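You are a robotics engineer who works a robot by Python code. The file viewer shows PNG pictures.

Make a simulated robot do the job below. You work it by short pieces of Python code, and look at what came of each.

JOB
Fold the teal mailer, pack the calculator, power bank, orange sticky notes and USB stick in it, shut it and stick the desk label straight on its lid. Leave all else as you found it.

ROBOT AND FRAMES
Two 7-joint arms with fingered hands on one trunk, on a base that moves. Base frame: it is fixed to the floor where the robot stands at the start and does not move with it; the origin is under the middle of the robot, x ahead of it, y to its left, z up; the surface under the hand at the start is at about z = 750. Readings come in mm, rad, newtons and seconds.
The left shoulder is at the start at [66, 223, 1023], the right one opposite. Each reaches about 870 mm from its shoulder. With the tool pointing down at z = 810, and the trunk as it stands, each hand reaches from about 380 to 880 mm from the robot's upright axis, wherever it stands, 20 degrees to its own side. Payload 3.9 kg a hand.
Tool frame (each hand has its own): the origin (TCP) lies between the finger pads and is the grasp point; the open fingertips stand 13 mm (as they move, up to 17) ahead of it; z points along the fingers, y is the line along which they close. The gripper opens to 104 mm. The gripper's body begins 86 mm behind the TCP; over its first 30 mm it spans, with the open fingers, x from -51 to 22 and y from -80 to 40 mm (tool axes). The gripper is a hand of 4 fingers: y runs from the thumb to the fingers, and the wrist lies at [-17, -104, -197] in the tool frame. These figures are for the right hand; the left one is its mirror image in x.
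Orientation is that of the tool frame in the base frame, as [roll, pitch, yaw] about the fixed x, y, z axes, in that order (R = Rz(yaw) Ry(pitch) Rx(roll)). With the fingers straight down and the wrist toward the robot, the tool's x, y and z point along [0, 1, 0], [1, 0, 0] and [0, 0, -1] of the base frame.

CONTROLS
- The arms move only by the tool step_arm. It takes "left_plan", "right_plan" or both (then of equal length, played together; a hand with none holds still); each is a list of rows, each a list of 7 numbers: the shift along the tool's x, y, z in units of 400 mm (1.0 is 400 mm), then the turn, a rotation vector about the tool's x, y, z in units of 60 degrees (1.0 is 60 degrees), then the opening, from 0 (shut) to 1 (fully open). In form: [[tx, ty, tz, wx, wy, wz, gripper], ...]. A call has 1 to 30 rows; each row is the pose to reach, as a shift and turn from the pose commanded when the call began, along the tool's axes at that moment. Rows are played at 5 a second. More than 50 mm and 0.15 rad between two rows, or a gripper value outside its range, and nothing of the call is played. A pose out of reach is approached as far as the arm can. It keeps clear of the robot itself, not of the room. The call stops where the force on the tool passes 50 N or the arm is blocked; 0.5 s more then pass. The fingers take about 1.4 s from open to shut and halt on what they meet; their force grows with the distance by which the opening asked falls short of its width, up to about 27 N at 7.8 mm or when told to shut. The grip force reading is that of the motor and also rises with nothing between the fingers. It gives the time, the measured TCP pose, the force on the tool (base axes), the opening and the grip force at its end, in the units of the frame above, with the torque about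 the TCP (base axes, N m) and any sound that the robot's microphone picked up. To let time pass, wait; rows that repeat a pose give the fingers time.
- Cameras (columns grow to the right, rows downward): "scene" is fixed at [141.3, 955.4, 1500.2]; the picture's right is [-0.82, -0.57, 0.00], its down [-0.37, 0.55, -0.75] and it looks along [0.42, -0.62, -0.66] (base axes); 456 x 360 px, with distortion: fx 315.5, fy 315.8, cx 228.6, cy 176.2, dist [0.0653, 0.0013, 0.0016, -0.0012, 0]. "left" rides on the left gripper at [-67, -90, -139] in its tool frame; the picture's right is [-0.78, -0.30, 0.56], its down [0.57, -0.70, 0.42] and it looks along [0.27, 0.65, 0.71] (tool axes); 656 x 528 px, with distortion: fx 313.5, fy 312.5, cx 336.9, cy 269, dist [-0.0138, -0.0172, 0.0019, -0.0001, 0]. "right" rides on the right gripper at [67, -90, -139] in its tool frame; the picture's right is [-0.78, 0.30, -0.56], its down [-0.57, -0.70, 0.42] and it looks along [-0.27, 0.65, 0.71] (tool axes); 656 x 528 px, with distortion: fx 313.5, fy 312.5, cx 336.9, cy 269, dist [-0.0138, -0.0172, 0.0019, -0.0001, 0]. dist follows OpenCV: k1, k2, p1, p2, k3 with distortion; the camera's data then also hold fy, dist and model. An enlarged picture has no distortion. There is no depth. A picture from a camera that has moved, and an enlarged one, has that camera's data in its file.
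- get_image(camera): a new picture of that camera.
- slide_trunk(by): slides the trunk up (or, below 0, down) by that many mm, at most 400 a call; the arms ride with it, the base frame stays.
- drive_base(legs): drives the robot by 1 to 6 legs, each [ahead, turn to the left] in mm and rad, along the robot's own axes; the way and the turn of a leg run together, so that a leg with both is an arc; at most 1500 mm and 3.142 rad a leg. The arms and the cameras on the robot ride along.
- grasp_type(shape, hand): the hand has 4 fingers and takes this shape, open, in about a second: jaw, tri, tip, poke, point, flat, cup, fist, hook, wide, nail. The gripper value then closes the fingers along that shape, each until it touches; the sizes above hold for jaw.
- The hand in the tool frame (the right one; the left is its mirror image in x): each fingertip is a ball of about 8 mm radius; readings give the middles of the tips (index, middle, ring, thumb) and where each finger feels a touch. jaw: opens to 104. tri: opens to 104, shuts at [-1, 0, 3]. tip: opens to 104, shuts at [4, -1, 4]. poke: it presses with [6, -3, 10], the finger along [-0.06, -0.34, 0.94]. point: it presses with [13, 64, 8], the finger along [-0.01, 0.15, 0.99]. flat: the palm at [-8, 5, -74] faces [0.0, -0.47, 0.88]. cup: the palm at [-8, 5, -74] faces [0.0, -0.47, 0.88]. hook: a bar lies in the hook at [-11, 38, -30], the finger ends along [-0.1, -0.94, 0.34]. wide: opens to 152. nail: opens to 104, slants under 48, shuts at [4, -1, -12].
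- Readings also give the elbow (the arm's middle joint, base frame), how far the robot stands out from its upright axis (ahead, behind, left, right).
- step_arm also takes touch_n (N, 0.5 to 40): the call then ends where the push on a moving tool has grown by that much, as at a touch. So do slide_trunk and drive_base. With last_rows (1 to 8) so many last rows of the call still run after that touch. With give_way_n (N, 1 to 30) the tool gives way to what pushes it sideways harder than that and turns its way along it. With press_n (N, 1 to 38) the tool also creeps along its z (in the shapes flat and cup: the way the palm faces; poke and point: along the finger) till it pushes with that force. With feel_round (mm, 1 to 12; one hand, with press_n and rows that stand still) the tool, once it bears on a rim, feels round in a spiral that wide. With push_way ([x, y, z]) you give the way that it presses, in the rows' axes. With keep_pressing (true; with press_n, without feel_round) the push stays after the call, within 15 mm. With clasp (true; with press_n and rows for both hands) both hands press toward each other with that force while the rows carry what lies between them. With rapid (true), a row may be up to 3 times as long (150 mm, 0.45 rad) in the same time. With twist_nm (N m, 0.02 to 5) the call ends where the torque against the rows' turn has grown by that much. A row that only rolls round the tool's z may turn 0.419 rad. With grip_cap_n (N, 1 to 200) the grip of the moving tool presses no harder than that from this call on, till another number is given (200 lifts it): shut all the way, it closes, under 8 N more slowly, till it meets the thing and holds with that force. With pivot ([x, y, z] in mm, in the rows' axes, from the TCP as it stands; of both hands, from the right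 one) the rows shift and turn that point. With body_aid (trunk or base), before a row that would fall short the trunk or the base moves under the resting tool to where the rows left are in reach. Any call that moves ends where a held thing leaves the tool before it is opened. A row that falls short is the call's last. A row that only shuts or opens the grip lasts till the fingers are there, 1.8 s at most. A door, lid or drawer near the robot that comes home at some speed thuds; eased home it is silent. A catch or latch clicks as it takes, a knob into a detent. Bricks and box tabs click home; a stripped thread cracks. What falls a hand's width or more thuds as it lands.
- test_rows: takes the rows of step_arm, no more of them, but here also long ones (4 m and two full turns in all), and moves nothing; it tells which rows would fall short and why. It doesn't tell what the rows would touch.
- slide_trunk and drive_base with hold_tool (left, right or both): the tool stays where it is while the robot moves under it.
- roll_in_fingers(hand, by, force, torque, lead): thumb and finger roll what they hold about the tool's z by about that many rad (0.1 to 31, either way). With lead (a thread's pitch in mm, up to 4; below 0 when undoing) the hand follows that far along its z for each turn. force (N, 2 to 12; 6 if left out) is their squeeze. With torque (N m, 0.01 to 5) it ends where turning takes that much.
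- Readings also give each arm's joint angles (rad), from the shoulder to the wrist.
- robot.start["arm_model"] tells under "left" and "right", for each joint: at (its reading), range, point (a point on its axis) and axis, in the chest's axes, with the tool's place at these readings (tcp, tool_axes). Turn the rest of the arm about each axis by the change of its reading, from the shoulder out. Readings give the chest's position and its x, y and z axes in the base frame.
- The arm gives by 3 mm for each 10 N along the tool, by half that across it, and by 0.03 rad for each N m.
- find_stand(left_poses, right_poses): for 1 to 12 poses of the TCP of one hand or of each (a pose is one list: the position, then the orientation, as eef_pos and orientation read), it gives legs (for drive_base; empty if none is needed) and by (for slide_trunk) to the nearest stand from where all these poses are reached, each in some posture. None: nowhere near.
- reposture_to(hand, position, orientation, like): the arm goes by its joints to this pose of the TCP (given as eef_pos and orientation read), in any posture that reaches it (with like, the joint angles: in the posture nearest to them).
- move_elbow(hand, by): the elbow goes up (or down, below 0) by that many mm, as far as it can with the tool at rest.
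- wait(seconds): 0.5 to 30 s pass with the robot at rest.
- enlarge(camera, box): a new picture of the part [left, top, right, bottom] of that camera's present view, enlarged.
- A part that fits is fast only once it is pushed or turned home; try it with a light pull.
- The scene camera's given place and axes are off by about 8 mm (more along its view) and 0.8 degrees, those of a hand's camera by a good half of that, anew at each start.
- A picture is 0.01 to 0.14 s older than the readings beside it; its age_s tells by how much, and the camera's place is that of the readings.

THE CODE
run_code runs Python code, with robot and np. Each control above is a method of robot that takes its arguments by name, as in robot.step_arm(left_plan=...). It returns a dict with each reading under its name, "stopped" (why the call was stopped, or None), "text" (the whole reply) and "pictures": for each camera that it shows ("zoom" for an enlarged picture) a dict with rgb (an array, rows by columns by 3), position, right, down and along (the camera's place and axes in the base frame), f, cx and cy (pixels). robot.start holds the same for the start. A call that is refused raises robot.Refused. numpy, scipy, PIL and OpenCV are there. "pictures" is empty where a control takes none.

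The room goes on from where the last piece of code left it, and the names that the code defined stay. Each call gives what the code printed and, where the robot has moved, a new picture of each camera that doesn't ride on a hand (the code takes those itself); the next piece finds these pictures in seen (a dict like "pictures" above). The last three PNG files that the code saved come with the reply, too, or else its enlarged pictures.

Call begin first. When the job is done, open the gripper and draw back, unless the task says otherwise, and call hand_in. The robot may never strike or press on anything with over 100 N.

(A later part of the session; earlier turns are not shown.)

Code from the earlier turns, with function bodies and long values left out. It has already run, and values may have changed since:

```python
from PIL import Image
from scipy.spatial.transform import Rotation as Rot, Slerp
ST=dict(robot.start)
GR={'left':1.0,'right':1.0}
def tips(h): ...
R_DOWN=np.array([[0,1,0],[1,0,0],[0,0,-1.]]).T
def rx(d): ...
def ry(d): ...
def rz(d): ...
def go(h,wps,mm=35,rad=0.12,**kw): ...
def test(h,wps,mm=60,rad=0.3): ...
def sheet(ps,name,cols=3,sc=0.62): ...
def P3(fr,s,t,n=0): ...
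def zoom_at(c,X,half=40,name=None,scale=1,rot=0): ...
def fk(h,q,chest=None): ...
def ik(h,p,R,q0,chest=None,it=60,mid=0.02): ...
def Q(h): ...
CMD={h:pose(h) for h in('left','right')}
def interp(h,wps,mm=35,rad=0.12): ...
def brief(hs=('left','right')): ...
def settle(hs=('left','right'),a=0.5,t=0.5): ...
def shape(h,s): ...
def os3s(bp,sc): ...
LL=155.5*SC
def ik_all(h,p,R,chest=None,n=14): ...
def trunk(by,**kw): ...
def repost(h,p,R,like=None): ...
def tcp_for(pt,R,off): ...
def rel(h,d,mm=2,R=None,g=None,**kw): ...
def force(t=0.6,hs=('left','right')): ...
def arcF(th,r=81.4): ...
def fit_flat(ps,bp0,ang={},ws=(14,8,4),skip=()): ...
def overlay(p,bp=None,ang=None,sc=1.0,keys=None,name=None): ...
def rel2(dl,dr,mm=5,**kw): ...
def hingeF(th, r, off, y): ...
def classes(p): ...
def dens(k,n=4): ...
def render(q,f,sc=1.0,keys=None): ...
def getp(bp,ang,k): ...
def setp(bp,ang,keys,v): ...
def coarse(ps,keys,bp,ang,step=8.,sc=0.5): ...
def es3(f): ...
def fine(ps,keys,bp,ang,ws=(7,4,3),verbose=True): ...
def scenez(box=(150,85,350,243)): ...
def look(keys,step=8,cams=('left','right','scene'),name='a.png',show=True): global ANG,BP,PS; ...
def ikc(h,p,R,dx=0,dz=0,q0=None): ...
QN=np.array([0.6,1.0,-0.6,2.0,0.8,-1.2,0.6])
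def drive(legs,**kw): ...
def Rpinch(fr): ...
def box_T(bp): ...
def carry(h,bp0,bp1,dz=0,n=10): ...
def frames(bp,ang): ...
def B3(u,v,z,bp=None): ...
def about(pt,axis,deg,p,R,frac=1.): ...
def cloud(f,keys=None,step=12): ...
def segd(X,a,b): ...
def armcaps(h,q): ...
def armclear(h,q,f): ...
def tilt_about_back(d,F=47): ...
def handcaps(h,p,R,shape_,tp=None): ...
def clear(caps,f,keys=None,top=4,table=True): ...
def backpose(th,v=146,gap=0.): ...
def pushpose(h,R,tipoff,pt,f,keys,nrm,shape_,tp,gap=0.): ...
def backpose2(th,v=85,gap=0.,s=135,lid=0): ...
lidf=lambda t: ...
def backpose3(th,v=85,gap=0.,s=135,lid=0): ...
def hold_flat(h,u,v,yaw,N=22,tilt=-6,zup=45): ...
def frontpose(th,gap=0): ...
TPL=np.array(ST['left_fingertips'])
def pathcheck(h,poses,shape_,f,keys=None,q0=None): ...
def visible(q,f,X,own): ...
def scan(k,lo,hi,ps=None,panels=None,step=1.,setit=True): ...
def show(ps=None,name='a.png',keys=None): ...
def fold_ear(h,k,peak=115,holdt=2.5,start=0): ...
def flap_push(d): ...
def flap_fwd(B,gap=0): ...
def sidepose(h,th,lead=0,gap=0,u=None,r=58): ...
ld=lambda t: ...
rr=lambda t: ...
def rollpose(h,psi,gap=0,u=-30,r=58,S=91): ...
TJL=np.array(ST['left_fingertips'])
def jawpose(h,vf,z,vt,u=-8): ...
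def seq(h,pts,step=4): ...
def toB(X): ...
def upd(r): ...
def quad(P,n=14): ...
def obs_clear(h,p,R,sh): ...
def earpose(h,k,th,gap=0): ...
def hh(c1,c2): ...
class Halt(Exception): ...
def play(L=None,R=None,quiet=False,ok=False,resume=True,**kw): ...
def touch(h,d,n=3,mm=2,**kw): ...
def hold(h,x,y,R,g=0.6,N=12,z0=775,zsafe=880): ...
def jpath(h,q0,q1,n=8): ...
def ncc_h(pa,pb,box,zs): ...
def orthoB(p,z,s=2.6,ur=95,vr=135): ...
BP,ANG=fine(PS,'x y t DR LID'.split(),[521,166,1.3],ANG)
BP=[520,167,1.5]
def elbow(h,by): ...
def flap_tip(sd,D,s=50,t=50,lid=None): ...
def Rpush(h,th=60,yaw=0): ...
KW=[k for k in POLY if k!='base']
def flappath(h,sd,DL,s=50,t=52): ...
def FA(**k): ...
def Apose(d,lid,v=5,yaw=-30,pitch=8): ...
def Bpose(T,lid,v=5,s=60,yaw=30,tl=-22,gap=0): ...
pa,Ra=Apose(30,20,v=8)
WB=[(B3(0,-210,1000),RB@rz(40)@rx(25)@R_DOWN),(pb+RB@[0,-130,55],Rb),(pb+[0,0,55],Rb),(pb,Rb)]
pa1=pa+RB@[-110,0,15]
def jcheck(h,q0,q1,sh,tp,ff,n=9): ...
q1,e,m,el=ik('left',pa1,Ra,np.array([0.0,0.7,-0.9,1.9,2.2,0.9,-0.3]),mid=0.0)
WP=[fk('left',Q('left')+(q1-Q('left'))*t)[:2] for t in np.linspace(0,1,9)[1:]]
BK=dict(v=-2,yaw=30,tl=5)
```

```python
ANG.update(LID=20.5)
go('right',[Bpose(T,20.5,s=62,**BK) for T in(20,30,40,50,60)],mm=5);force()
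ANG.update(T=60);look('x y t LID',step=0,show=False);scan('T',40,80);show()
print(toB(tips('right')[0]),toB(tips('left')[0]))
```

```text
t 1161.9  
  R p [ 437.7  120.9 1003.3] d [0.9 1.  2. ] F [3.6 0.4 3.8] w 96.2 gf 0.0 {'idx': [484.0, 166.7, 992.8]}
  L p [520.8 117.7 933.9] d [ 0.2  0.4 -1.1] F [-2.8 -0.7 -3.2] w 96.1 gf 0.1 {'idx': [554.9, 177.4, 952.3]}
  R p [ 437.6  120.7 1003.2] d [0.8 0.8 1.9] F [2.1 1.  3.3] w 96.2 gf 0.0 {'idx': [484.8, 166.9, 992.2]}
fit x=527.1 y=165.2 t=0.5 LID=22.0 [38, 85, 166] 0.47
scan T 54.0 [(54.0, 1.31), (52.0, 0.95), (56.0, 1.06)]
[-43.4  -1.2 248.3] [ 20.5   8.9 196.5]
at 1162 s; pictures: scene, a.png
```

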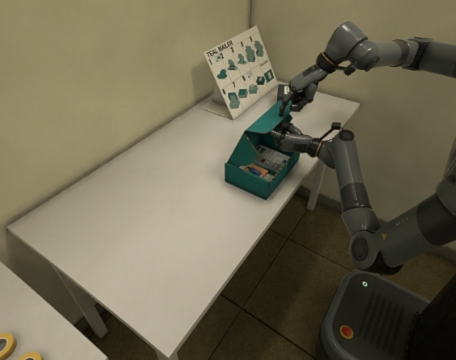

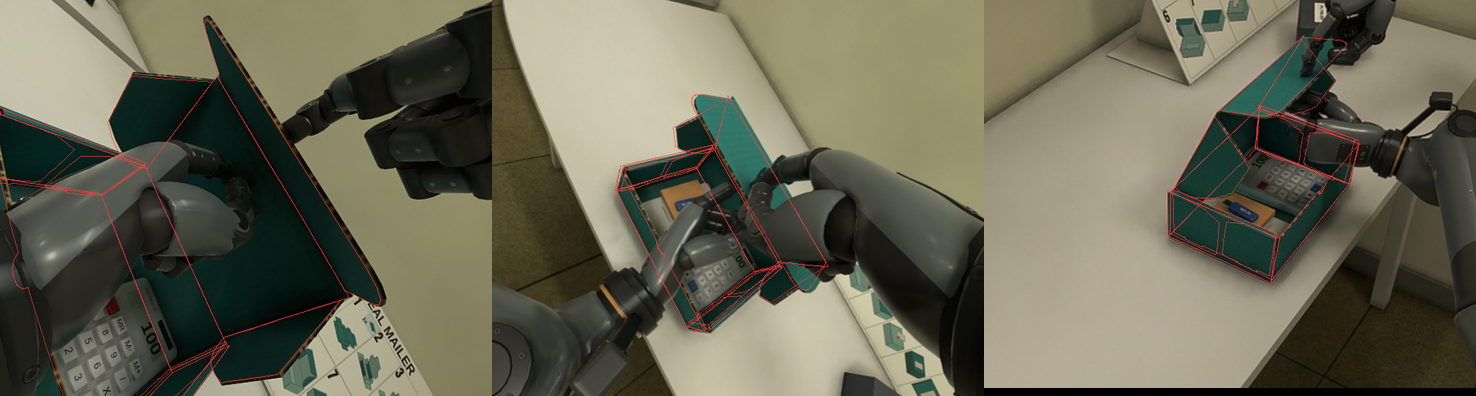

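```python
RB=rz(BP[2])
def two(seq,lid):
    L=[];R=[]
    for T,d in seq:
        pa_,Ra_=Apose(d,lid,v=9);pb_,Rb_=Bpose(T,lid,s=61,**BK);L.append((pa_,Ra_,GR['left']));R.append((pb_,Rb_,GR['right']))
    return L,R
L_,R_=two([(60,30),(63,30),(66,31),(69,32),(72,33),(75,35),(78,38),(81,41),(84,45),(87,49),(90,53),(93,57)],22)
print(L_[0][0]-CMD['left'][0],R_[0][0]-CMD['right'][0])
play(L=L_,R=R_);force()
ANG.update(T=88);look('x y t LID',step=0,show=False);scan('T',70,110);show()
print(toB(tips('right')[0]),toB(tips('left')[0]))
```

```text
[-2.4  1.6 -2.1] [ 1.1 -0.6 -3.6]
t 1165.4  
  L p [526.9 118.  908.5] d [-1.9 -1.   0.4] F [-2.   0.  -0.2] w 96.1 gf 0.1 {'idx': [563.2, 175.3, 927.5]}
  R p [438.4 120.2 965.5] d [-0.8  1.   2.7] F [-0.8 -0.8  4.4] w 96.2 gf 0.0 {'idx': [493.0, 163.3, 952.8]}
  L p [526.8 118.  908.5] d [-2.  -1.   0.4] F [-2.1 -0.1 -0.3] w 96.1 gf 0.0 {'idx': [563.2, 175.2, 927.0]}
  R p [438.5 120.2 965.3] d [-0.7  1.   2.5] F [-0.8 -1.1  3.5] w 96.2 gf 0.0 {'idx': [493.6, 163.8, 954.0]}
fit x=524.0 y=165.7 t=-0.8 LID=21.2 [49, 60, 156] 0.6
scan T 95.0 [(95.0, 1.42), (105.0, 0.85), (100.0, 0.77)]
[-38.5  -3.2 210.5] [ 30.3   8.4 171.7]
at 1166 s; pictures: scene, a.png
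```

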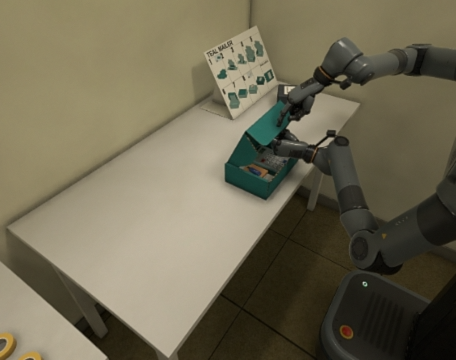

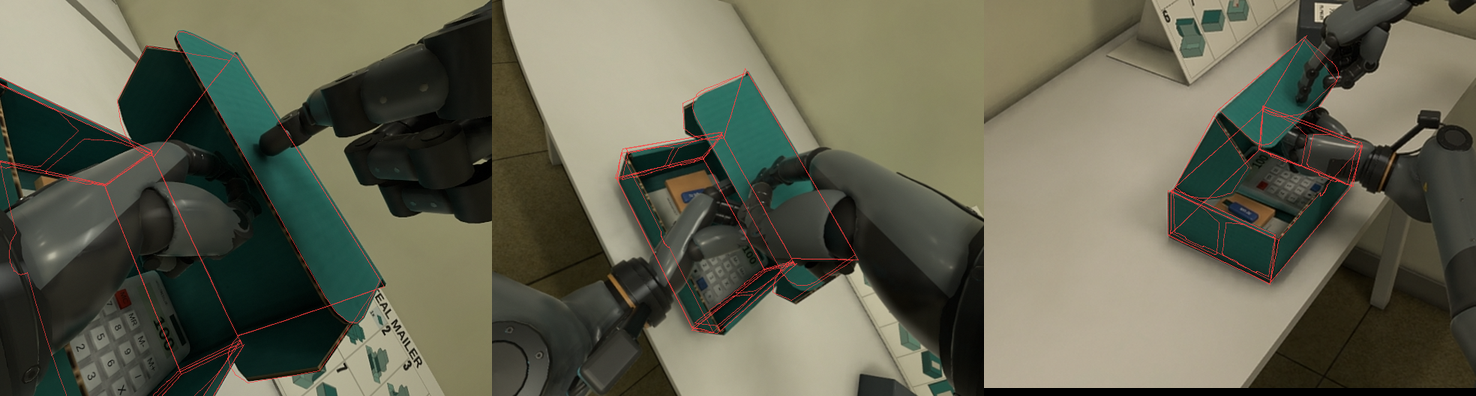

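```python
ff=FA();nT=ff['T'][3];eL=ff['LID'][1]
pl_,Rl_=CMD['left'];pr_,Rr_=CMD['right']
L_=[(pl_-eL*9*t,Rl_,GR['left']) for t in np.linspace(.2,1,5)];R_=[(pr_+(nT*9.5-ff['T'][1]*0.7)*t,Rr_,GR['right']) for t in np.linspace(.2,1,5)]
play(L=L_,R=R_);force(1.5)
ANG.update(T=103);look('x y t LID',step=0,show=False);scan('T',85,115);show()
print(toB(tips('right')[0]),toB(tips('left')[0]))
```

```text
t 1167.5  
  L p [530.2 119.7 899.8] d [-2.1  0.8  0.1] F [-0.6 -0.3 -0.3] w 96.1 gf 0.2 {'idx': [566.3, 178.7, 918.6]}
  R p [443.3 121.4 957.3] d [-0.9  2.2  2.6] F [-0.9 -0.2  3.8] w 96.2 gf 0.0 {'idx': [497.9, 165.5, 945.9]}
  L p [529.9 119.8 899.6] d [-2.4  0.9 -0.1] F [-0.4  0.5  0.1] w 0.0 gf 0.0 {'idx': [566.8, 178.7, 918.0]}
  R p [443.3 121.4 957.1] d [-0.9  2.2  2.4] F [-0.1  0.3  2.9] w 96.2 gf 0.0 {'idx': [498.4, 165.4, 946.2]}
fit x=526.6 y=165.0 t=0.3 LID=22.2 [47, 70, 154] 0.36
scan T 104.0 [(104.0, 1.44), (96.0, 0.84), (102.0, 1.26)]
[-36.5  -0.3 202. ] [ 31.9  11.3 163. ]
at 1169 s; pictures: scene, a.png
```

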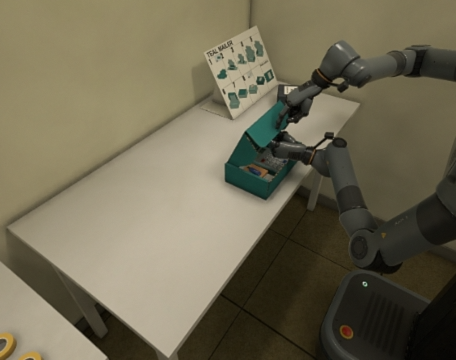

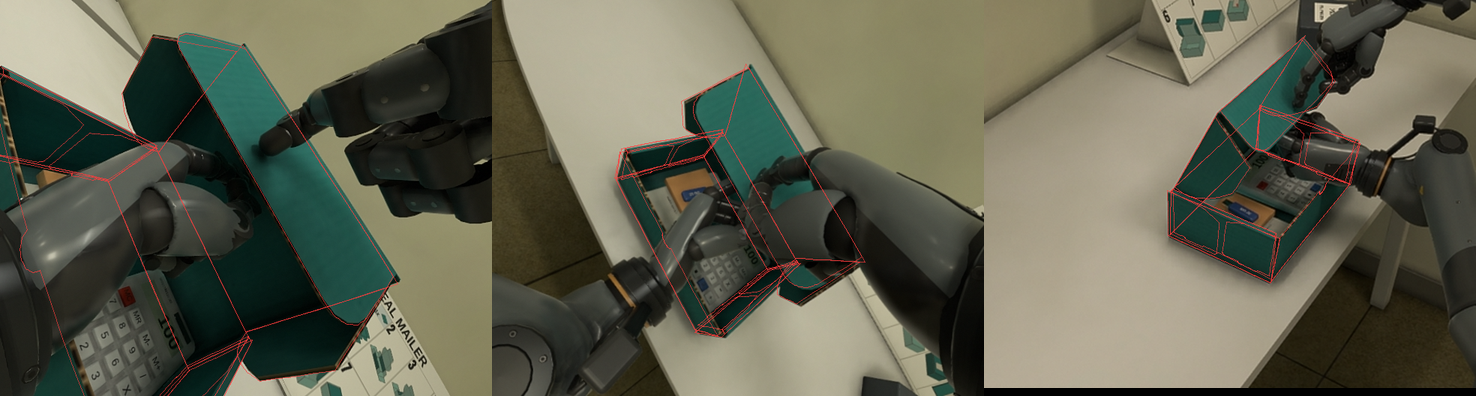

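```python
rel('right',[-14,0,28],mm=4,quiet=True);rel('right',[-5,0,60],mm=8);rel('right',[-40,-120,30],mm=25)
rel('left',[-130,20,20],mm=20);force(1.0)
ANG.update(T=77,LID=12);look('x y t LID T',step=6);scan('T',60,95);scan('DL',75,100);scan('DR',75,100);show()
```

```text
t 1172.9  
  R p [ 424.5  119.4 1043.8] d [-0.7  0.2  1.1] F [ 0.3  0.7 -0.4] w 0.0 gf 0.1 
t 1174.6  
  R p [ 385.2   -0.1 1073. ] d [0.  0.7 0.3] F [-0.2 -0.1  0.9] w 0.0 gf 0.0 
t 1176.4  
  L p [401.3 140.4 917.3] d [-1.   1.5 -2.4] F [0.8 0.1 1.1] w 0.0 gf 0.0 
  L p [401.8 140.1 917.1] d [-0.5  1.2 -2.6] F [-0.1  0.6 -0.2] w 0.0 gf 0.1 
  R p [ 385.7    0.1 1072.9] d [0.5 0.9 0.2] F [-0.2 -0.3 -0.3] w 0.0 gf 0.0 
fit x=526.6 y=164.8 t=0.1 LID=10.8 T=73.1 [75, 116, 207] 0.57
scan T 75.0 [(75.0, 1.45), (73.0, 1.35), (76.0, 1.65)]
scan DL 89.0 [(88.0, 0.8), (90.0, 0.77), (85.0, 0.97)]
scan DR 87.0 [(87.0, 0.88), (85.0, 0.64), (83.0, 0.94)]
at 1177 s; pictures: scene, a.png
```

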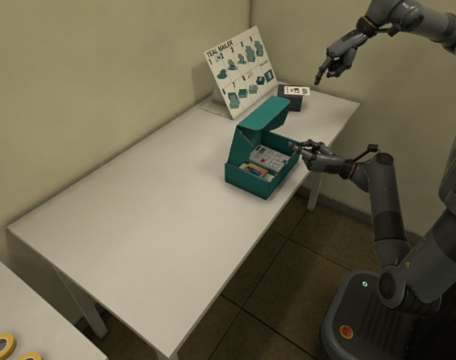

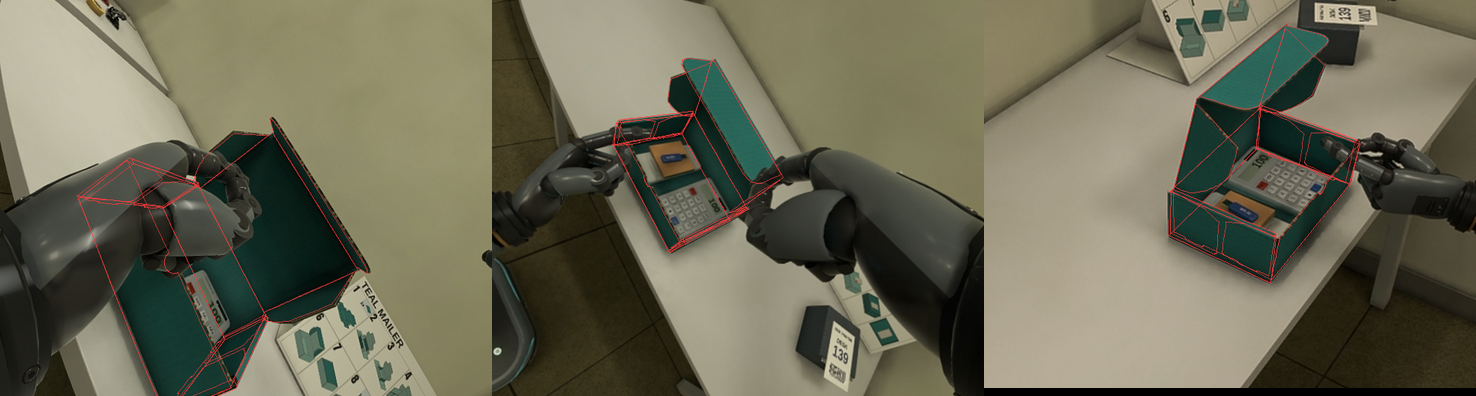

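```python
RB=rz(BP[2])
look('F',step=0,show=False);scan('F',80,95,setit=False)
def jawtips(w):
    a=(104-w)/104
    return np.array([[11.6-4.6*a,w/2+7,3.5+a],[-11.2,w/2+7.2,4.2],[-34.6+4.6*a,w/2+7.4,1],[0,-w/2-8,1+min(2.2,6*a)]])
def corner(lid,T,a=30,s=40):
    ff=FA(LID=lid,T=T);Fp=P3(ff['LID'],LL-a,V0,-8.8);Tp=P3(ff['T'],s,V0,-8.8)
    d=Fp-Tp;w=np.linalg.norm(d)-15;y=d/np.linalg.norm(d);x=RB@[0,1.,0];z=np.cross(x,y);R=np.c_[x,y,z]
    return Fp-R@[0,w/2+7,4],R,w
def fingerpose(lid,tl,w,a=30):
    R=RB@ry(tl)@R_DOWN;Fp=P3(FA(LID=lid)['LID'],LL-a,V0,-8.8);return Fp-R@[0,w/2+7,4],R,w
V0=20
qr=Q('right')
for n,(p,R,w),ff in [('a',fingerpose(11,0,104,15),FA()),('b',fingerpose(30,-5,104,22),FA(LID=30)),('c',fingerpose(55,-15,104,32),FA(LID=55)),('d',corner(55,75,32),FA(LID=55)),('e',corner(55,103,32),FA(LID=55,T=103)),('f',corner(67,103,32),FA(LID=67,T=103)),('g',fingerpose(89,-15,104,25),FA(LID=89,T=90))]:
    qr,e,m,el=ik('right',p,R,qr);c=handcaps('right',p,R,'jaw',jawtips(w))
    print(n,np.round(p),'tilt %.0f w %.0f'%(np.degrees(np.arctan2(R[0,2],-R[2,2])),w),f'e{e:.0f} m{m:.2f}',np.round(el),clear(c,ff,KW,top=6),'tip',np.round(toB(P3(ff['T'],72.5,0))))
cB=handcaps('right',*corner(55,103,32)[:2],'jaw',jawtips(50))
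for yaw,th,tl in((-60,0,0),(-75,0,0),(-60,15,0),(-45,25,0),(-45,35,10),(-75,0,-15)):
    R=RB@rz(yaw)@rx(-th)@ry(tl)@R_DOWN;p=tcp_for(B3(92,65,815),R,TPL[0]);q,e,m,el=ik('left',p,R,QN);c=handcaps('left',p,R,'point',TPL)
    print(yaw,th,tl,f'e{e:.0f} m{m:.2f}',clear(c,FA(LID=55),KW,top=4),hh(c,cB),armclear('left',q,FA(LID=55)))
```

```text
fit F=87.5 [66, 105, 206] 0.5
scan F 87.0 [(88.0, 0.68), (87.0, 1.34), (85.0, 1.5)]
a [526. 185. 978.] tilt 0 w 104 e0 m0.58 [ 279. -152. 1152.] idx:-0(LID) mid:0(LID) ring:1(LID) th:27(T) th0:37(T) palm:46(T) tip [-25.  -0. 241.]
b [485. 185. 952.] tilt 5 w 104 e0 m0.50 [ 272. -171. 1153.] idx:1(LID) mid:1(LID) ring:2(LID) th:20(T) palm:45(T) th0:50(T) tip [-71.  -0. 197.]
c [449. 185. 898.] tilt 15 w 104 e0 m0.41 [ 257. -178. 1086.] idx:1(LID) mid:1(LID) ring:2(LID) th:21(T) palm:42(T) th0:61(T) tip [-106.   -0.  123.]
d [473. 185. 909.] tilt 8 w 53 e0 m0.49 [ 264. -173. 1102.] idx:0(LID) th:0(T) mid:1(LID) ring:2(LID) th0:50(T) palm:52(LID) tip [-106.   -0.  123.]
e [479. 185. 901.] tilt 24 w 44 e0 m0.51 [ 242. -174. 1042.] idx:-0(LID) th:0(T) mid:1(LID) ring:2(LID) palm:44(LID) th0:45(T) tip [-77.  -0. 103.]
f [467. 185. 873.] tilt 36 w 44 e0 m0.59 [ 182. -166.  956.] idx:-0(LID) th:0(T) mid:1(LID) ring:2(LID) palm:44(LID) th0:45(T) tip [-78.  -0.  69.]
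g [415. 185. 829.] tilt 15 w 104 e0 m0.50 [ 141. -147.  917.] mid:1(LID) idx:1(LID) ring:3(LID) palm:60(F) th:75(F) th0:83(F) tip [-78.  -0.   9.]
-60 0 0 e0 m0.98 th:-6(LID) mid:-2(SL) idx:3(B) th0:9(DL) (93, 'th0', 'idx') fore:205(LID) fore2:88(LID) wrist:68(DL) cam:46(LID)
-75 0 0 e0 m0.81 th:-3(LID) idx:3(B) mid:9(SL) th0:22(DL) (102, 'palm', 'idx') fore:175(LID) fore2:115(LID) wrist:85(DL) cam:79(DL)
-60 15 0 e0 m0.77 th:-4(LID) mid:-3(SL) idx:3(B) ring:15(SL) (109, 'th0', 'idx') fore:174(LID) fore2:117(LID) wrist:84(LID) cam:77(DL)
-45 25 0 e0 m0.86 mid:-9(B) th:-6(LID) idx:3(B) ring:4(SL) (102, 'th0', 'idx') fore:194(LID) fore2:109(LID) wrist:76(DL) cam:67(DL)
-45 35 10 e16 m0.30 mid:-7(SL) th:1(LID) idx:3(B) ring:9(SL) (116, 'th', 'idx') fore:147(LID) fore2:120(LID) wrist:85(SL) cam:97(LID)
-75 0 -15 e0 m0.82 th:-10(LID) idx:3(LID) mid:7(SL) th0:20(SL) (110, 'idx', 'idx') fore:179(LID) fore2:122(LID) wrist:83(SL) cam:92(LID)
at 1177 s; pictures: 1325_zoom.png
```

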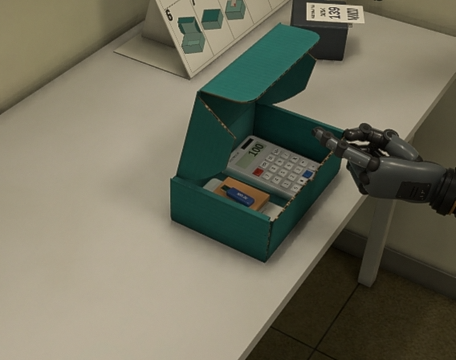

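```python
for yaw,th,tl in((-50,0,0),(-60,0,0),(-70,0,0),(-60,15,0),(-50,20,0),(-50,20,10)):
    R=RB@rz(yaw)@rx(-th)@ry(tl)@R_DOWN;p=tcp_for(B3(90,62,817),R,TJL[0]);q,e,m,el=ik('left',p,R,QN);c=handcaps('left',p,R,'jaw',TJL)
    print(yaw,th,tl,f'e{e:.0f} m{m:.2f}',clear(c,FA(LID=50),KW,top=5),hh(c,cB),armclear('left',q,FA(LID=50)))
pw=B3(0,260,900);Rw=RB@rz(-55)@R_DOWN
q1,e,m,el=ik('left',pw,Rw,QN);print(np.round(q1,2),el)
jcheck('left',Q('left'),q1,'point',TPL,FA())
```

```text
-50 0 0 e0 m1.05 idx:1(B) cam:16(LID) th0:16(LID) mid:18(B) th:23(DL) (75, 'cam', 'palm') fore:209(T) fore2:55(LID) wrist:44(LID) cam:16(LID)
-60 0 0 e0 m0.98 idx:1(B) mid:21(B) th0:29(DL) palm:30(LID) cam:34(LID) (88, 'palm', 'idx') fore:200(T) fore2:76(LID) wrist:59(LID) cam:34(LID)
-70 0 0 e0 m0.88 idx:1(B) mid:22(B) palm:33(LID) th0:39(LID) th:42(SL) (93, 'palm', 'idx') fore:185(LID) fore2:95(LID) wrist:72(LID) cam:57(DL)
-60 15 0 e0 m0.78 idx:1(B) mid:20(B) th:35(SL) palm:38(LID) th0:38(LID) (108, 'palm', 'idx') fore:172(LID) fore2:106(LID) wrist:78(LID) cam:66(DL)
-50 20 0 e0 m0.85 idx:1(B) mid:17(B) th:24(SL) th0:31(DL) ring:35(B) (109, 'palm', 'idx') fore:186(T) fore2:99(LID) wrist:71(LID) cam:56(LID)
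-50 20 10 e0 m0.70 idx:1(B) mid:17(B) th:27(HL) th0:34(DL) ring:35(B) (106, 'cam', 'idx') fore:162(LID) fore2:106(LID) wrist:81(DL) cam:72(DL)
[ 0.6  1.1 -0.5  1.7  1.6 -1.1 -0.5] [ 142.5  620.1 1071. ]
[401. 139. 918.] [ 25. 458. 872.] ring:56(F) mid:75(F) other 176
[431. 119. 924.] [ 48. 485. 884.] idx:40(T) ring:54(F) other 146
[452. 108. 918.] [ 70. 510. 901.] idx:21(T) ring:50(F) other 133
[470. 111. 902.] [ 90. 534. 923.] idx:19(T) flange:38(F) other 138
[487. 135. 881.] [108. 555. 947.] flange:27(F) idx:28(T) other 161
[504. 182. 863.] [123. 575. 975.] palm:1(DL) flange:28(DL) other 192
[520. 249. 856.] [ 133.  592. 1006.] palm:-13(DL) ring:-9(DL) other 235
[529. 333. 867.] [ 140.  607. 1038.] idx:-7(DL) th:14(DL) other 288
[526. 425. 900.] [ 143.  620. 1071.] idx:73(DL) th:98(DL) other 347
at 1177 s; pictures: none, as the robot has not moved
```

```python
go('right',[(B3(-20,-240,1040),RB@rz(25)@R_DOWN)],mm=30)
go('left',WP[::-1]+[(np.array([392,202,929.]),rz(BP[2])@rz(-40)@ry(-30)@R_DOWN)],mm=30,rad=0.1);print(np.round(Q('left'),2),ST['left_elbow'])
go('left',[(B3(-120,250,915),RB@rz(-50)@ry(-10)@R_DOWN),(B3(0,270,900),RB@rz(-60)@R_DOWN)],mm=30);print(np.round(Q('left'),2),ST['left_elbow'])
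shape('left','jaw');shape('right','jaw');settle()
look('x y t LID T',step=0)
```

```text
t 1178.9  
  R p [ 506.7  -74.  1038.9] d [-0.3  1.2 -1.1] F [0.4 0.5 0.8] w 0.0 gf 0.2 
t 1186.7  
  L p [390.  202.1 928. ] d [-2.   0.1 -1. ] F [-0.1  0.8  0.1] w 0.0 gf 0.1 
[ 2.2  1.  -2.4  2.5  2.9  0.8 -0.7] [199.4, 508.3, 1343.0]
t 1188.1  left hand out of reach, approached as far as the arm can: row 5 (row 5: joint 3, 5 at its end (1 is at the shoulder); short by 28.0 mm and 0.052 rad)
  L p [399.3 308.1 922.6] d [0. 0. 0.] F [-0.2  0.   0.6] w 0.0 gf 0.1 
Traceback (most recent call last):
  File "code179", line 3, in <module>
    go('left',[(B3(-120,250,915),RB@rz(-50)@ry(-10)@R_DOWN),(B3(0,270,900),RB@rz(-60)@R_DOWN)],mm=30);print(np.round(Q('left'),2),ST['left_elbow'])
    ~~^^^^^^^^^^^^^^^^^^^^^^^^^^^^^^^^^^^^^^^^^^^^^^^^^^^^^^^^^^^^^^^^^^^^^^^^^^^^^^^^^^^^^^^^^^^^^^^
  File "code5", line 62, in go
    return play(**{('L' if h=='left' else 'R'):s},**kw)
  File "code106", line 15, in play
    raise Halt(st or extra(r))
Halt: left hand out of reach, approached as far as the arm can: row 5 (row 5: joint 3, 5 at its end (1 is at the shoulder); short by 28.0 mm and 0.052 rad)
at 1188 s; pictures: scene
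```

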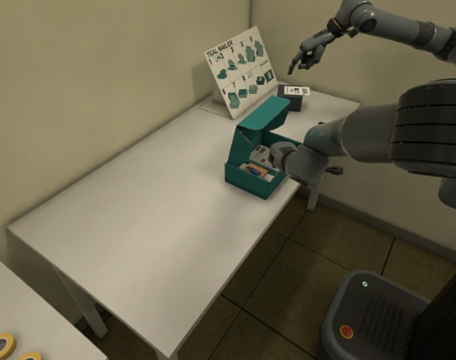

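```python
print(np.round(Q('left'),2))
for pw in (B3(-110,330,950),B3(-150,280,1000)):
    Rw=RB@rz(-40)@R_DOWN
    q1,e,m,el=ik('left',pw,Rw,QN);print(np.round(q1,2),el)
    jcheck('left',Q('left'),q1,'point',TPL,FA())
```

```text
[ 2.3  1.5 -2.6  2.4  2.8  0.2 -1. ]
[-0.1  1.5  0.1  2.1  1.6 -1.  -0.2] [   7.8  671.5 1132.6]
[400. 309. 922.] [ 114.  602. 1320.] idx:66(T) ring:75(DL) other 314
[388. 259. 919.] [ 134.  609. 1289.] palm:69(T) ring:70(T) other 275
[379. 228. 923.] [ 143.  618. 1255.] palm:67(T) ring:71(T) other 253
[378. 218. 929.] [ 142.  629. 1220.] palm:65(T) ring:69(T) other 244
[387. 231. 935.] [ 129.  640. 1188.] palm:57(T) ring:60(T) other 249
[401. 266. 938.] [ 108.  651. 1161.] ring:49(T) palm:49(T) other 271
[415. 324. 939.] [  79.  660. 1142.] idx:55(T) ring:63(DL) other 316
[423. 402. 941.] [  44.  667. 1132.] idx:79(DL) th:117(DL) other 383
[416. 495. 950.] [   8.  671. 1133.] idx:163(DL) th:191(DL) other 472
[-0.5  1.7  0.6  2.3  1.8 -0.9 -0. ] [ -15.2  668.4 1197.9]
[400. 309. 922.] [ 114.  602. 1320.] idx:66(T) ring:75(DL) other 314
[381. 249. 925.] [ 130.  614. 1282.] palm:73(T) ring:73(T) other 270
[369. 217. 938.] [ 132.  628. 1244.] palm:76(T) ring:79(T) other 246
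[367. 214. 953.] [ 119.  641. 1211.] palm:79(T) ring:79(T) other 241
[371. 235. 964.] [  96.  653. 1187.] ring:75(T) palm:79(T) other 252
[377. 275. 970.] [  67.  663. 1174.] ring:73(T) palm:87(T) other 281
[381. 328. 975.] [  35.  668. 1172.] idx:86(T) ring:95(T) other 325
[380. 387. 983.] [   7.  670. 1181.] idx:104(T) mid:139(T) other 378
[ 376.  445. 1000.] [ -15.  668. 1198.] idx:146(T) th:179(T) other 429
at 1188 s; pictures: none, as the robot has not moved
```

```python
elbow('left',-200)
pw=B3(-150,280,1000);q1,e,m,el=ik('left',pw,Rw,QN);jcheck('left',Q('left'),q1,'point',TPL,FA(),5)
repost('left',pw,Rw,q1)
go('left',[(B3(0,280,910),RB@rz(-62)@R_DOWN)],mm=30);print(np.round(Q('left'),2),ST['left_elbow'])
shape('left','jaw');shape('right','jaw');settle()
look('x y t LID T',step=0)
```

```text
elbow None left hand out of reach, approached as far as the arm can: row 1 [113.9, 601.5, 1319.3] [2.29, 1.48, -2.58, 2.37, 2.8, 0.19, -0.99]
[400. 309. 922.] [ 114.  602. 1320.] idx:66(T) ring:75(DL) other 314
[369. 217. 938.] [ 132.  628. 1244.] palm:76(T) ring:79(T) other 246
[371. 235. 964.] [  96.  654. 1187.] ring:75(T) palm:79(T) other 252
[381. 328. 975.] [  35.  669. 1172.] idx:86(T) ring:95(T) other 325
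[ 376.  445. 1000.] [ -15.  669. 1198.] idx:146(T) th:179(T) other 428
None 
  L p [ 376.   444.1 1000.2] d [-0.2 -0.5  0.2] F [-0.1  0.1  1.4] w 0.0 gf 0.1 
[-0.42, 1.67, 0.52, 2.33, 1.73, -0.92, -0.0] [-15.8, 671.6, 1193.9]
t 1195.8  
  L p [528.4 446.  910.4] d [2.2 1.2 0.4] F [-0.3 -0.3  0. ] w 0.0 gf 0.0 
[ 0.7  1.1 -0.5  1.6  1.6 -1.2 -0.7] [146.9, 614.9, 1071.8]
fit x=526.1 y=161.8 t=0.3 LID=10.0 T=78.0 [148, 177, 153] 0.61
at 1198 s; pictures: scene, a.png
```

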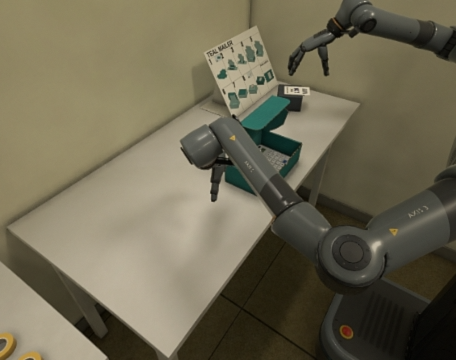

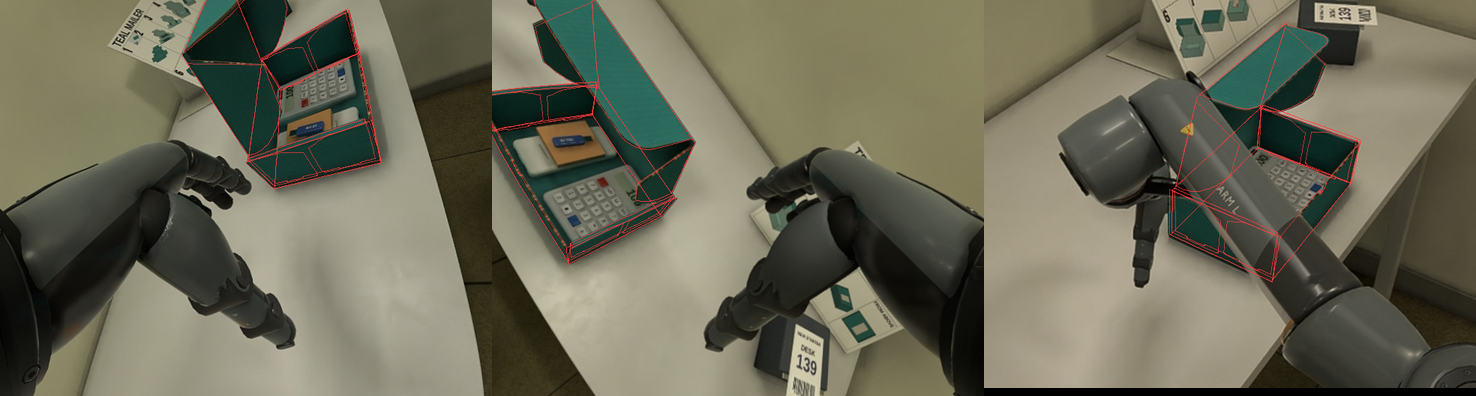

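```python
RB=rz(BP[2]);ANG['T']=76;V0=25
p,R,w=fingerpose(10,0,104,14);p0=p+RB@[12,0,0]
go('right',[(p0+[0,-110,65],R),(p0+[0,0,55],R),(p0,R)],mm=20);settle(['right'])
seq=[fingerpose(l,tl,104,a)[:2] for l,tl,a in((10,0,14),(20,-2,18),(30,-5,23),(36,-7,25))]
go('right',seq,mm=6);force(hs=['right'])
ANG['LID']=36;look('x y t LID',step=3)
```

```text
t 1202.5  
  R p [542.9 186.5 980.1] d [ 3.1 -0.4  1.1] F [-0.4  0.1  0.5] w 102.9 gf 0.1 
t 1206.7  
  R p [471.6 187.2 940.6] d [-2.   0.6  0.6] F [1.3 0.7 1.2] w 102.5 gf 0.1 {'idx': [524.6, 198.9, 941.4]}
  R p [471.5 187.3 940.6] d [-2.1  0.7  0.6] F [1.7 0.  2.5] w 103.0 gf 0.1 {'idx': [523.7, 199.7, 941.0]}
fit x=527.1 y=160.4 t=0.1 LID=36.2 [114, 46, 48] 0.36
at 1207 s; pictures: scene, a.png
```

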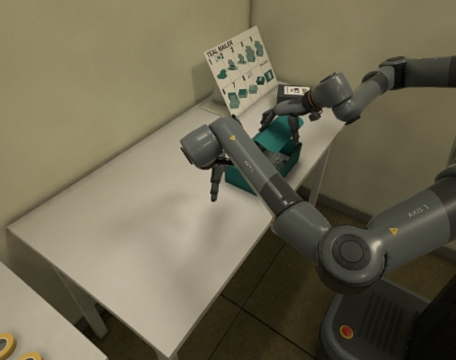

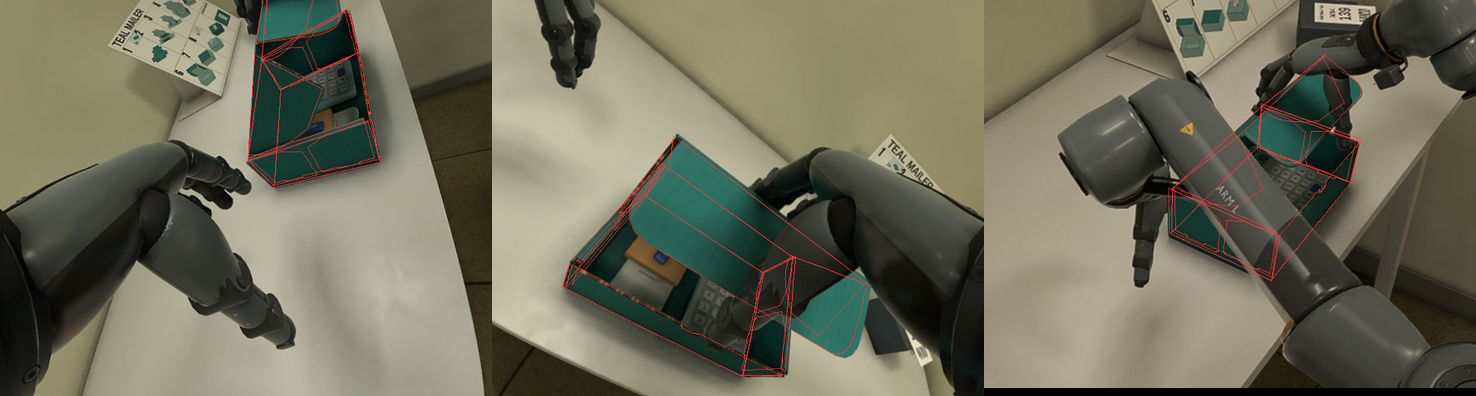

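```python
RB=rz(BP[2])
seq=[fingerpose(l,tl,104,a)[:2] for l,tl,a in((42,-9,28),(48,-12,30),(54,-14,32))]
go('right',seq,mm=5);force(hs=['right'])
ANG['LID']=54;look('x y t LID',step=0,show=False);scan('T',60,95);show()
a=zoom_at('left',B3(20,120,835),90);b=zoom_at('right',B3(0,-120,835),200)
sheet([Image.fromarray(a['rgb'].astype(np.uint8)),Image.fromarray(b['rgb'].astype(np.uint8))],'b.png',2,1)
```

```text
t 1209.7  
  R p [448.9 185.2 902.8] d [-1.5 -0.1  2.2] F [1.6 1.  2.5] w 102.5 gf 0.1 {'idx': [501.6, 197.6, 908.8], 'mid': [502.7, 174.3, 907.7]}
  R p [449.  185.3 902.8] d [-1.4  0.   2.2] F [ 1.3 -0.7  0.7] w 103.2 gf 0.0 {'mid': [503.5, 174.4, 908.0]}
fit x=527.4 y=160.2 t=0.2 LID=52.8 [101, 63, 36] 0.26
scan T 71.0 [(71.0, 0.8), (71.0, 0.55), (82.0, 0.27)]
at 1210 s; pictures: scene, a.png, b.png
```

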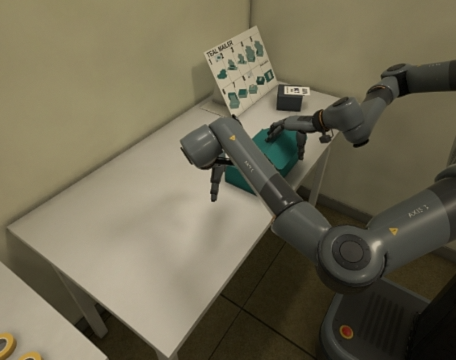

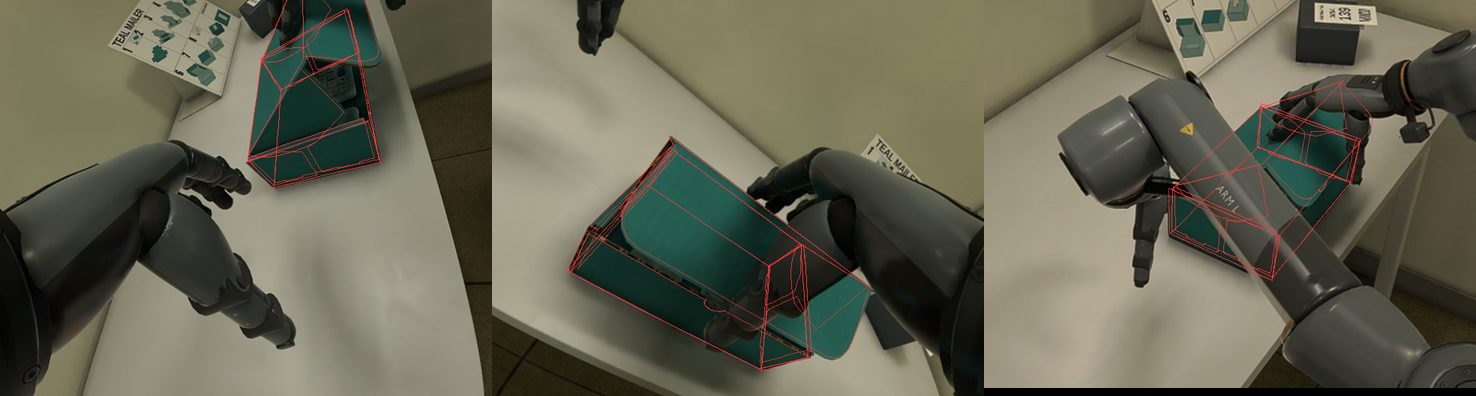

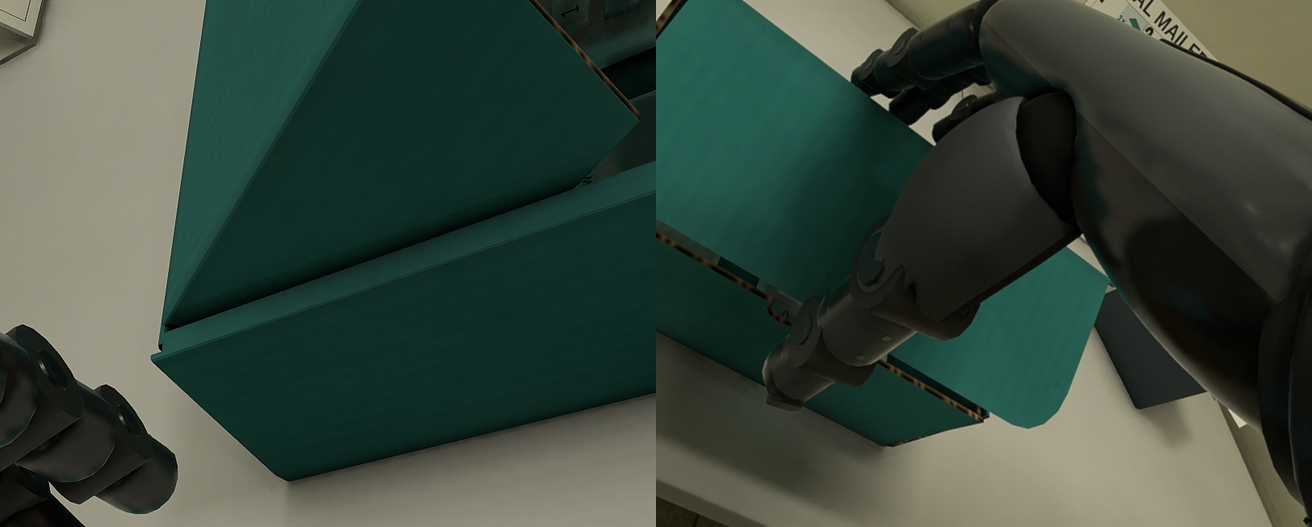

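```python
RB=rz(BP[2]);RS=RB@rz(-65)@rx(-8)@R_DOWN;TJ=np.array(ST['left_fingertips'],float)
ps_=tcp_for(B3(91,58,816),RS,TJ[0])
WS=[(ps_+RB@[22,110,15],RS),(ps_+RB@[14,0,0],RS),(ps_+RB@[3,0,0],RS)]
pathcheck('left',[(i,(a[0],a[1])) for i,a in enumerate(interp('left',WS,30,0.3))],'jaw',FA(),KW)
go('left',WS[:2],mm=15);settle(['left']);go('left',WS[2:],mm=3);settle(['left']);print(toB(tips('left')[0]))
look('x y t LID',step=0)
```

```text
0 e0 m0.76 idx:94(DL) mid:105(HL) ring:116(SL) palm:134(DL)
1 e0 m0.75 idx:80(HL) mid:86(SL) ring:98(SL) th:119(table)
2 e0 m0.73 idx:63(SL) mid:70(SL) ring:86(SL) th:103(table)
3 e0 m0.70 idx:47(SL) mid:61(SL) ring:81(SL) th:87(table)
4 e0 m0.47 idx:42(SL) mid:61(SL) ring:68(table) th:72(table)
5 e0 m0.62 idx:22(SL) mid:44(SL) ring:64(table) th:68(table)
6 e0 m0.71 idx:20(B) mid:37(SL) palm:55(SL) ring:59(SL)
7 e0 m0.75 idx:18(B) mid:38(B) palm:49(LID) ring:56(table)
8 e0 m0.78 idx:16(B) th:34(SL) mid:36(B) th0:40(DL)
9 e0 m0.79 idx:5(B) mid:25(B) th:34(SL) th0:37(DL)
t 1214.4  
  L p [618.1 275.4 814.8] d [ 0.6 -1.5 -1.2] F [0.1 0.9 0.3] w 100.4 gf 0.0 
t 1216.2  
  L p [604.5 277.3 815.3] d [-2.   0.5 -0.7] F [ 0.4 -0.2 -0.2] w 100.4 gf 0.1 
[92.1 58.3 66.3]
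fit x=527.6 y=160.3 t=0.1 LID=55.4 [68, 80, 28] 0.4
at 1217 s; pictures: scene, a.png
```

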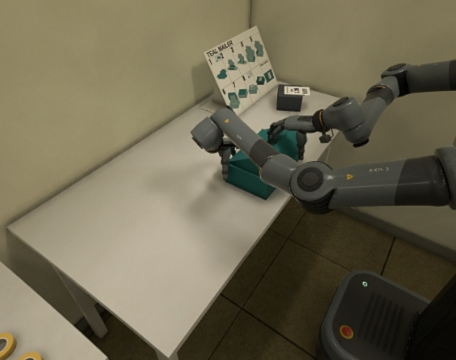

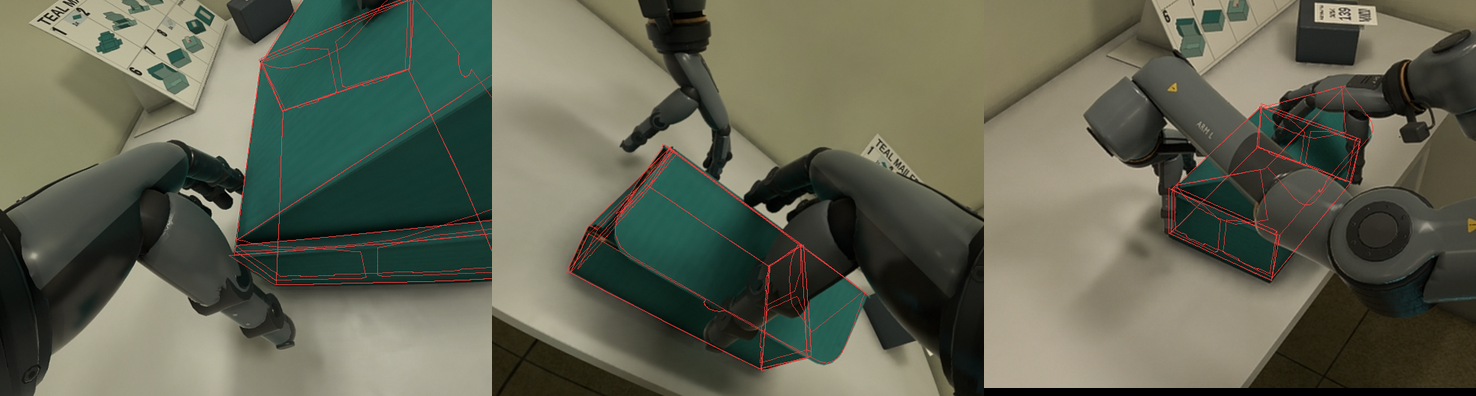

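```python
from scipy.optimize import brentq
RB=rz(BP[2]);ANG['LID']=54
def corner2(lid,T,w=48,a=32):
    s=brentq(lambda s:corner(lid,T,a,s)[2]-w,5,72);return corner(lid,T,a,s)+(s,)
for T in(66,72,85,103):print(T,np.round(corner2(54,T)[0]),corner2(54,T)[3])
p0,R0_,_=fingerpose(54,-14,104,32);p1,R1_,w1,s1=corner2(54,66)
print(p0-CMD['right'][0])
Fp=p0+R0_@[0,59,4];seq=[]
for t in np.linspace(0,1,13)[1:]:
    tr=min(1,t*2);R=R0_@Rot.from_rotvec(Rot.from_matrix(R0_.T@R1_).as_rotvec()*tr).as_matrix();w=104+(48-104)*t
    seq.append((Fp-R@[0,w/2+7,4],R,w/105))
    if round(t*12)%3==0:print(clear(handcaps('right',seq[-1][0],R,'jaw',jawtips(w)),FA(),KW))
play(R=seq+[seq[-1]]*2);force();print(ST['right_fingertips'])
look('x y t LID',step=0,show=False);scan('T',60,100);show()
```

```text
66 [478. 185. 916.] 31.689042377805247
72 [478. 185. 914.] 33.08117213116583
85 [478. 185. 909.] 37.18967024889277
103 [480. 185. 901.] 45.61767673647276
[ 0.5 -0.1  0. ]
mid:0(LID) idx:0(LID) ring:3(LID) th:18(T)
mid:0(LID) idx:0(LID) ring:3(LID) th:21(T)
mid:0(LID) idx:0(LID) ring:3(LID) th:11(T)
mid:0(LID) idx:0(LID) th:3(T) ring:3(LID)
t 1220.6  
  R p [477.5 184.6 916.3] d [-0.7 -0.6  0.2] F [1.1 0.3 1.1] w 45.1 gf 0.1 {'idx': [504.4, 196.1, 904.7]}
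  L p [604.5 277.  815.6] d [-0.9  0.  -0.2] F [-0.2  1.  -0.3] w 100.4 gf 0.0 
  R p [477.1 184.6 916.4] d [-1.1 -0.6  0.3] F [-0.4 -1.2  1.1] w 47.9 gf 0.1 {'mid': [506.8, 172.6, 902.0]}
[[11.0, 33.2, 3.3], [-10.7, 31.8, 3.5], [-32.0, 32.3, -0.5], [-0.4, -31.9, 3.2]]
fit x=527.5 y=161.2 t=0.1 LID=53.8 [67, 86, 70] 0.38
scan T 70.0 [(60.0, 0.0), (70.0, 1.57), (73.0, 0.64)]
at 1221 s; pictures: scene, a.png
```

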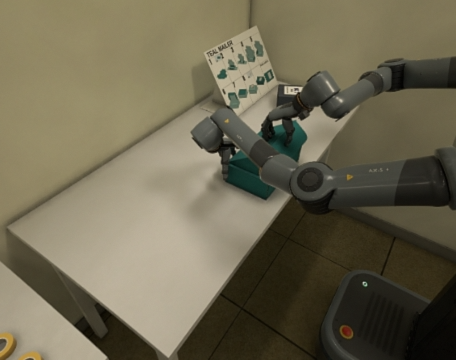

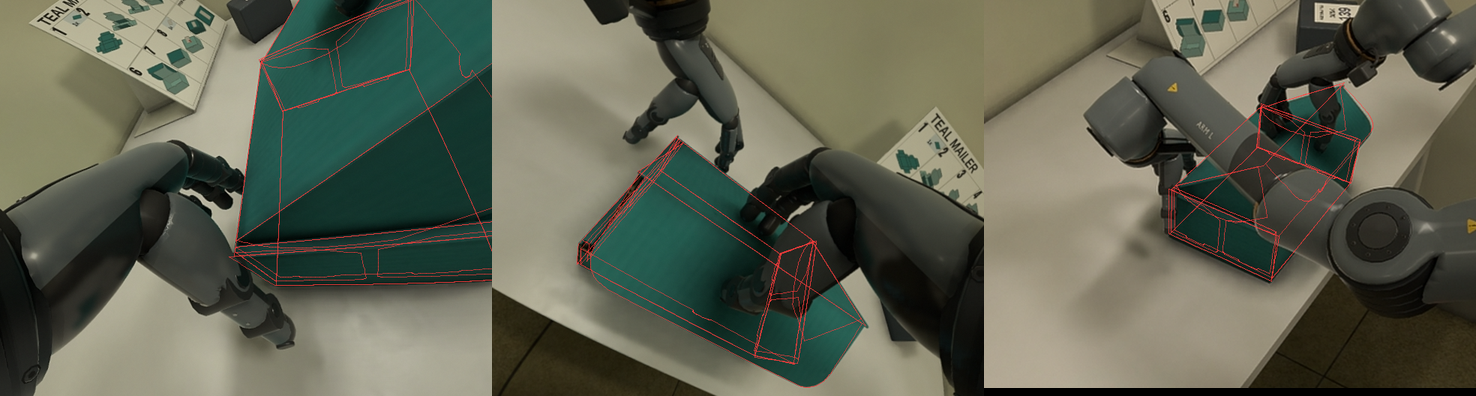

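```python
go('right',[corner2(54,T)[:2] for T in(72,80,88,96,103)],mm=3,rad=0.04);force();print(ST['right_fingertips'])
ANG['T']=100;look('x y t LID',step=0,show=False);scan('T',80,115);show()
print(toB(P3(FA()['T'],72.5,0)),toB(tips('right')[3]))
```

```text
t 1224.5  
  R p [476.4 185.8 902.4] d [-3.1 -0.3  1.6] F [-2.9 -0.4  2.2] w 47.5 gf 0.0 {'th': [455.2, 185.9, 881.1]}
  L p [605.7 276.1 816. ] d [ 0.3 -0.9  0.2] F [ 2.  -0.8  0.7] w 100.5 gf 0.1 {'idx': [612.9, 221.7, 831.1]}
  R p [476.4 185.9 902.2] d [-3.1 -0.2  1.4] F [-2.9 -0.4  2.1] w 47.3 gf 0.1 {'th': [455.8, 185.9, 881.4]}
[[9.4, 32.1, 3.3], [-11.2, 30.2, 4.3], [-32.0, 32.3, -0.5], [-0.1, -33.5, 3.2]]
fit x=530.3 y=160.5 t=-0.1 LID=59.4 [70, 18, 60] 0.28
scan T 90.0 [(80.0, 0.0), (91.0, 1.35), (89.0, 0.33)]
[-93.3  -0.   96.8] [-82.5  25.  134.9]
at 1225 s; pictures: scene, a.png
```

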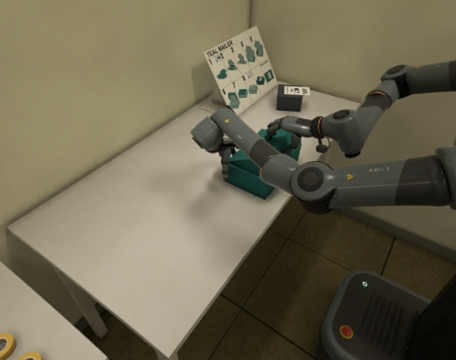

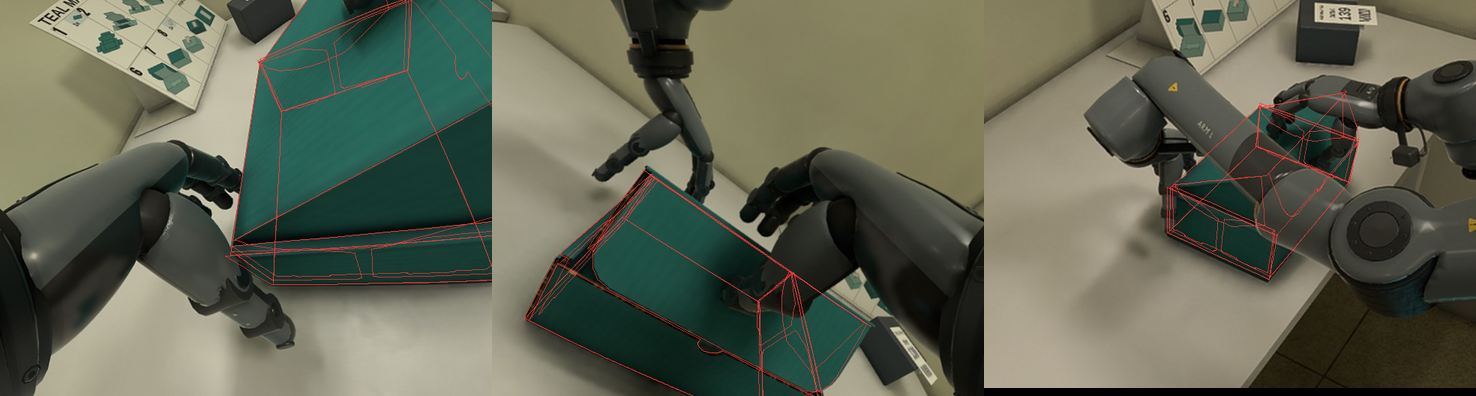

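```python
RB=rz(BP[2])
rel('right',RB@[6,0,-0.5],mm=1.5,quiet=True);force()
ANG['T']=98;look('x y t LID',step=0,show=False);scan('T',80,115);show()
print(toB(P3(FA()['T'],72.5,0)),toB(tips('right')[3]),toB(P3(FA()['F'],80,30)))
zoom_at('right',B3(-85,60,835),150,'b.png');
```

```text
L p [605.5 276.6 817.3] d [ 0.1 -0.4  1.5] F [ 2.2 -1.7 -0.5] w 100.2 gf 0.1 {'idx': [610.8, 226.1, 815.1]}
  R p [481.4 187.5 900.5] d [-4.1  1.4  0.2] F [-4.5 -0.1  2.2] w 47.9 gf 0.0 {'th': [460.3, 187.8, 882.4]}
fit x=531.0 y=160.9 t=0.1 LID=58.3 [69, 19, 45] 0.2
scan T 81.0 [(80.0, 0.0), (101.0, 1.18), (97.0, 0.45)]
[-102.2   -0.   106.8] [-76.8  26.4 133.9] [-85.4  30.   80.7]
at 1227 s; pictures: scene, a.png, b.png
```

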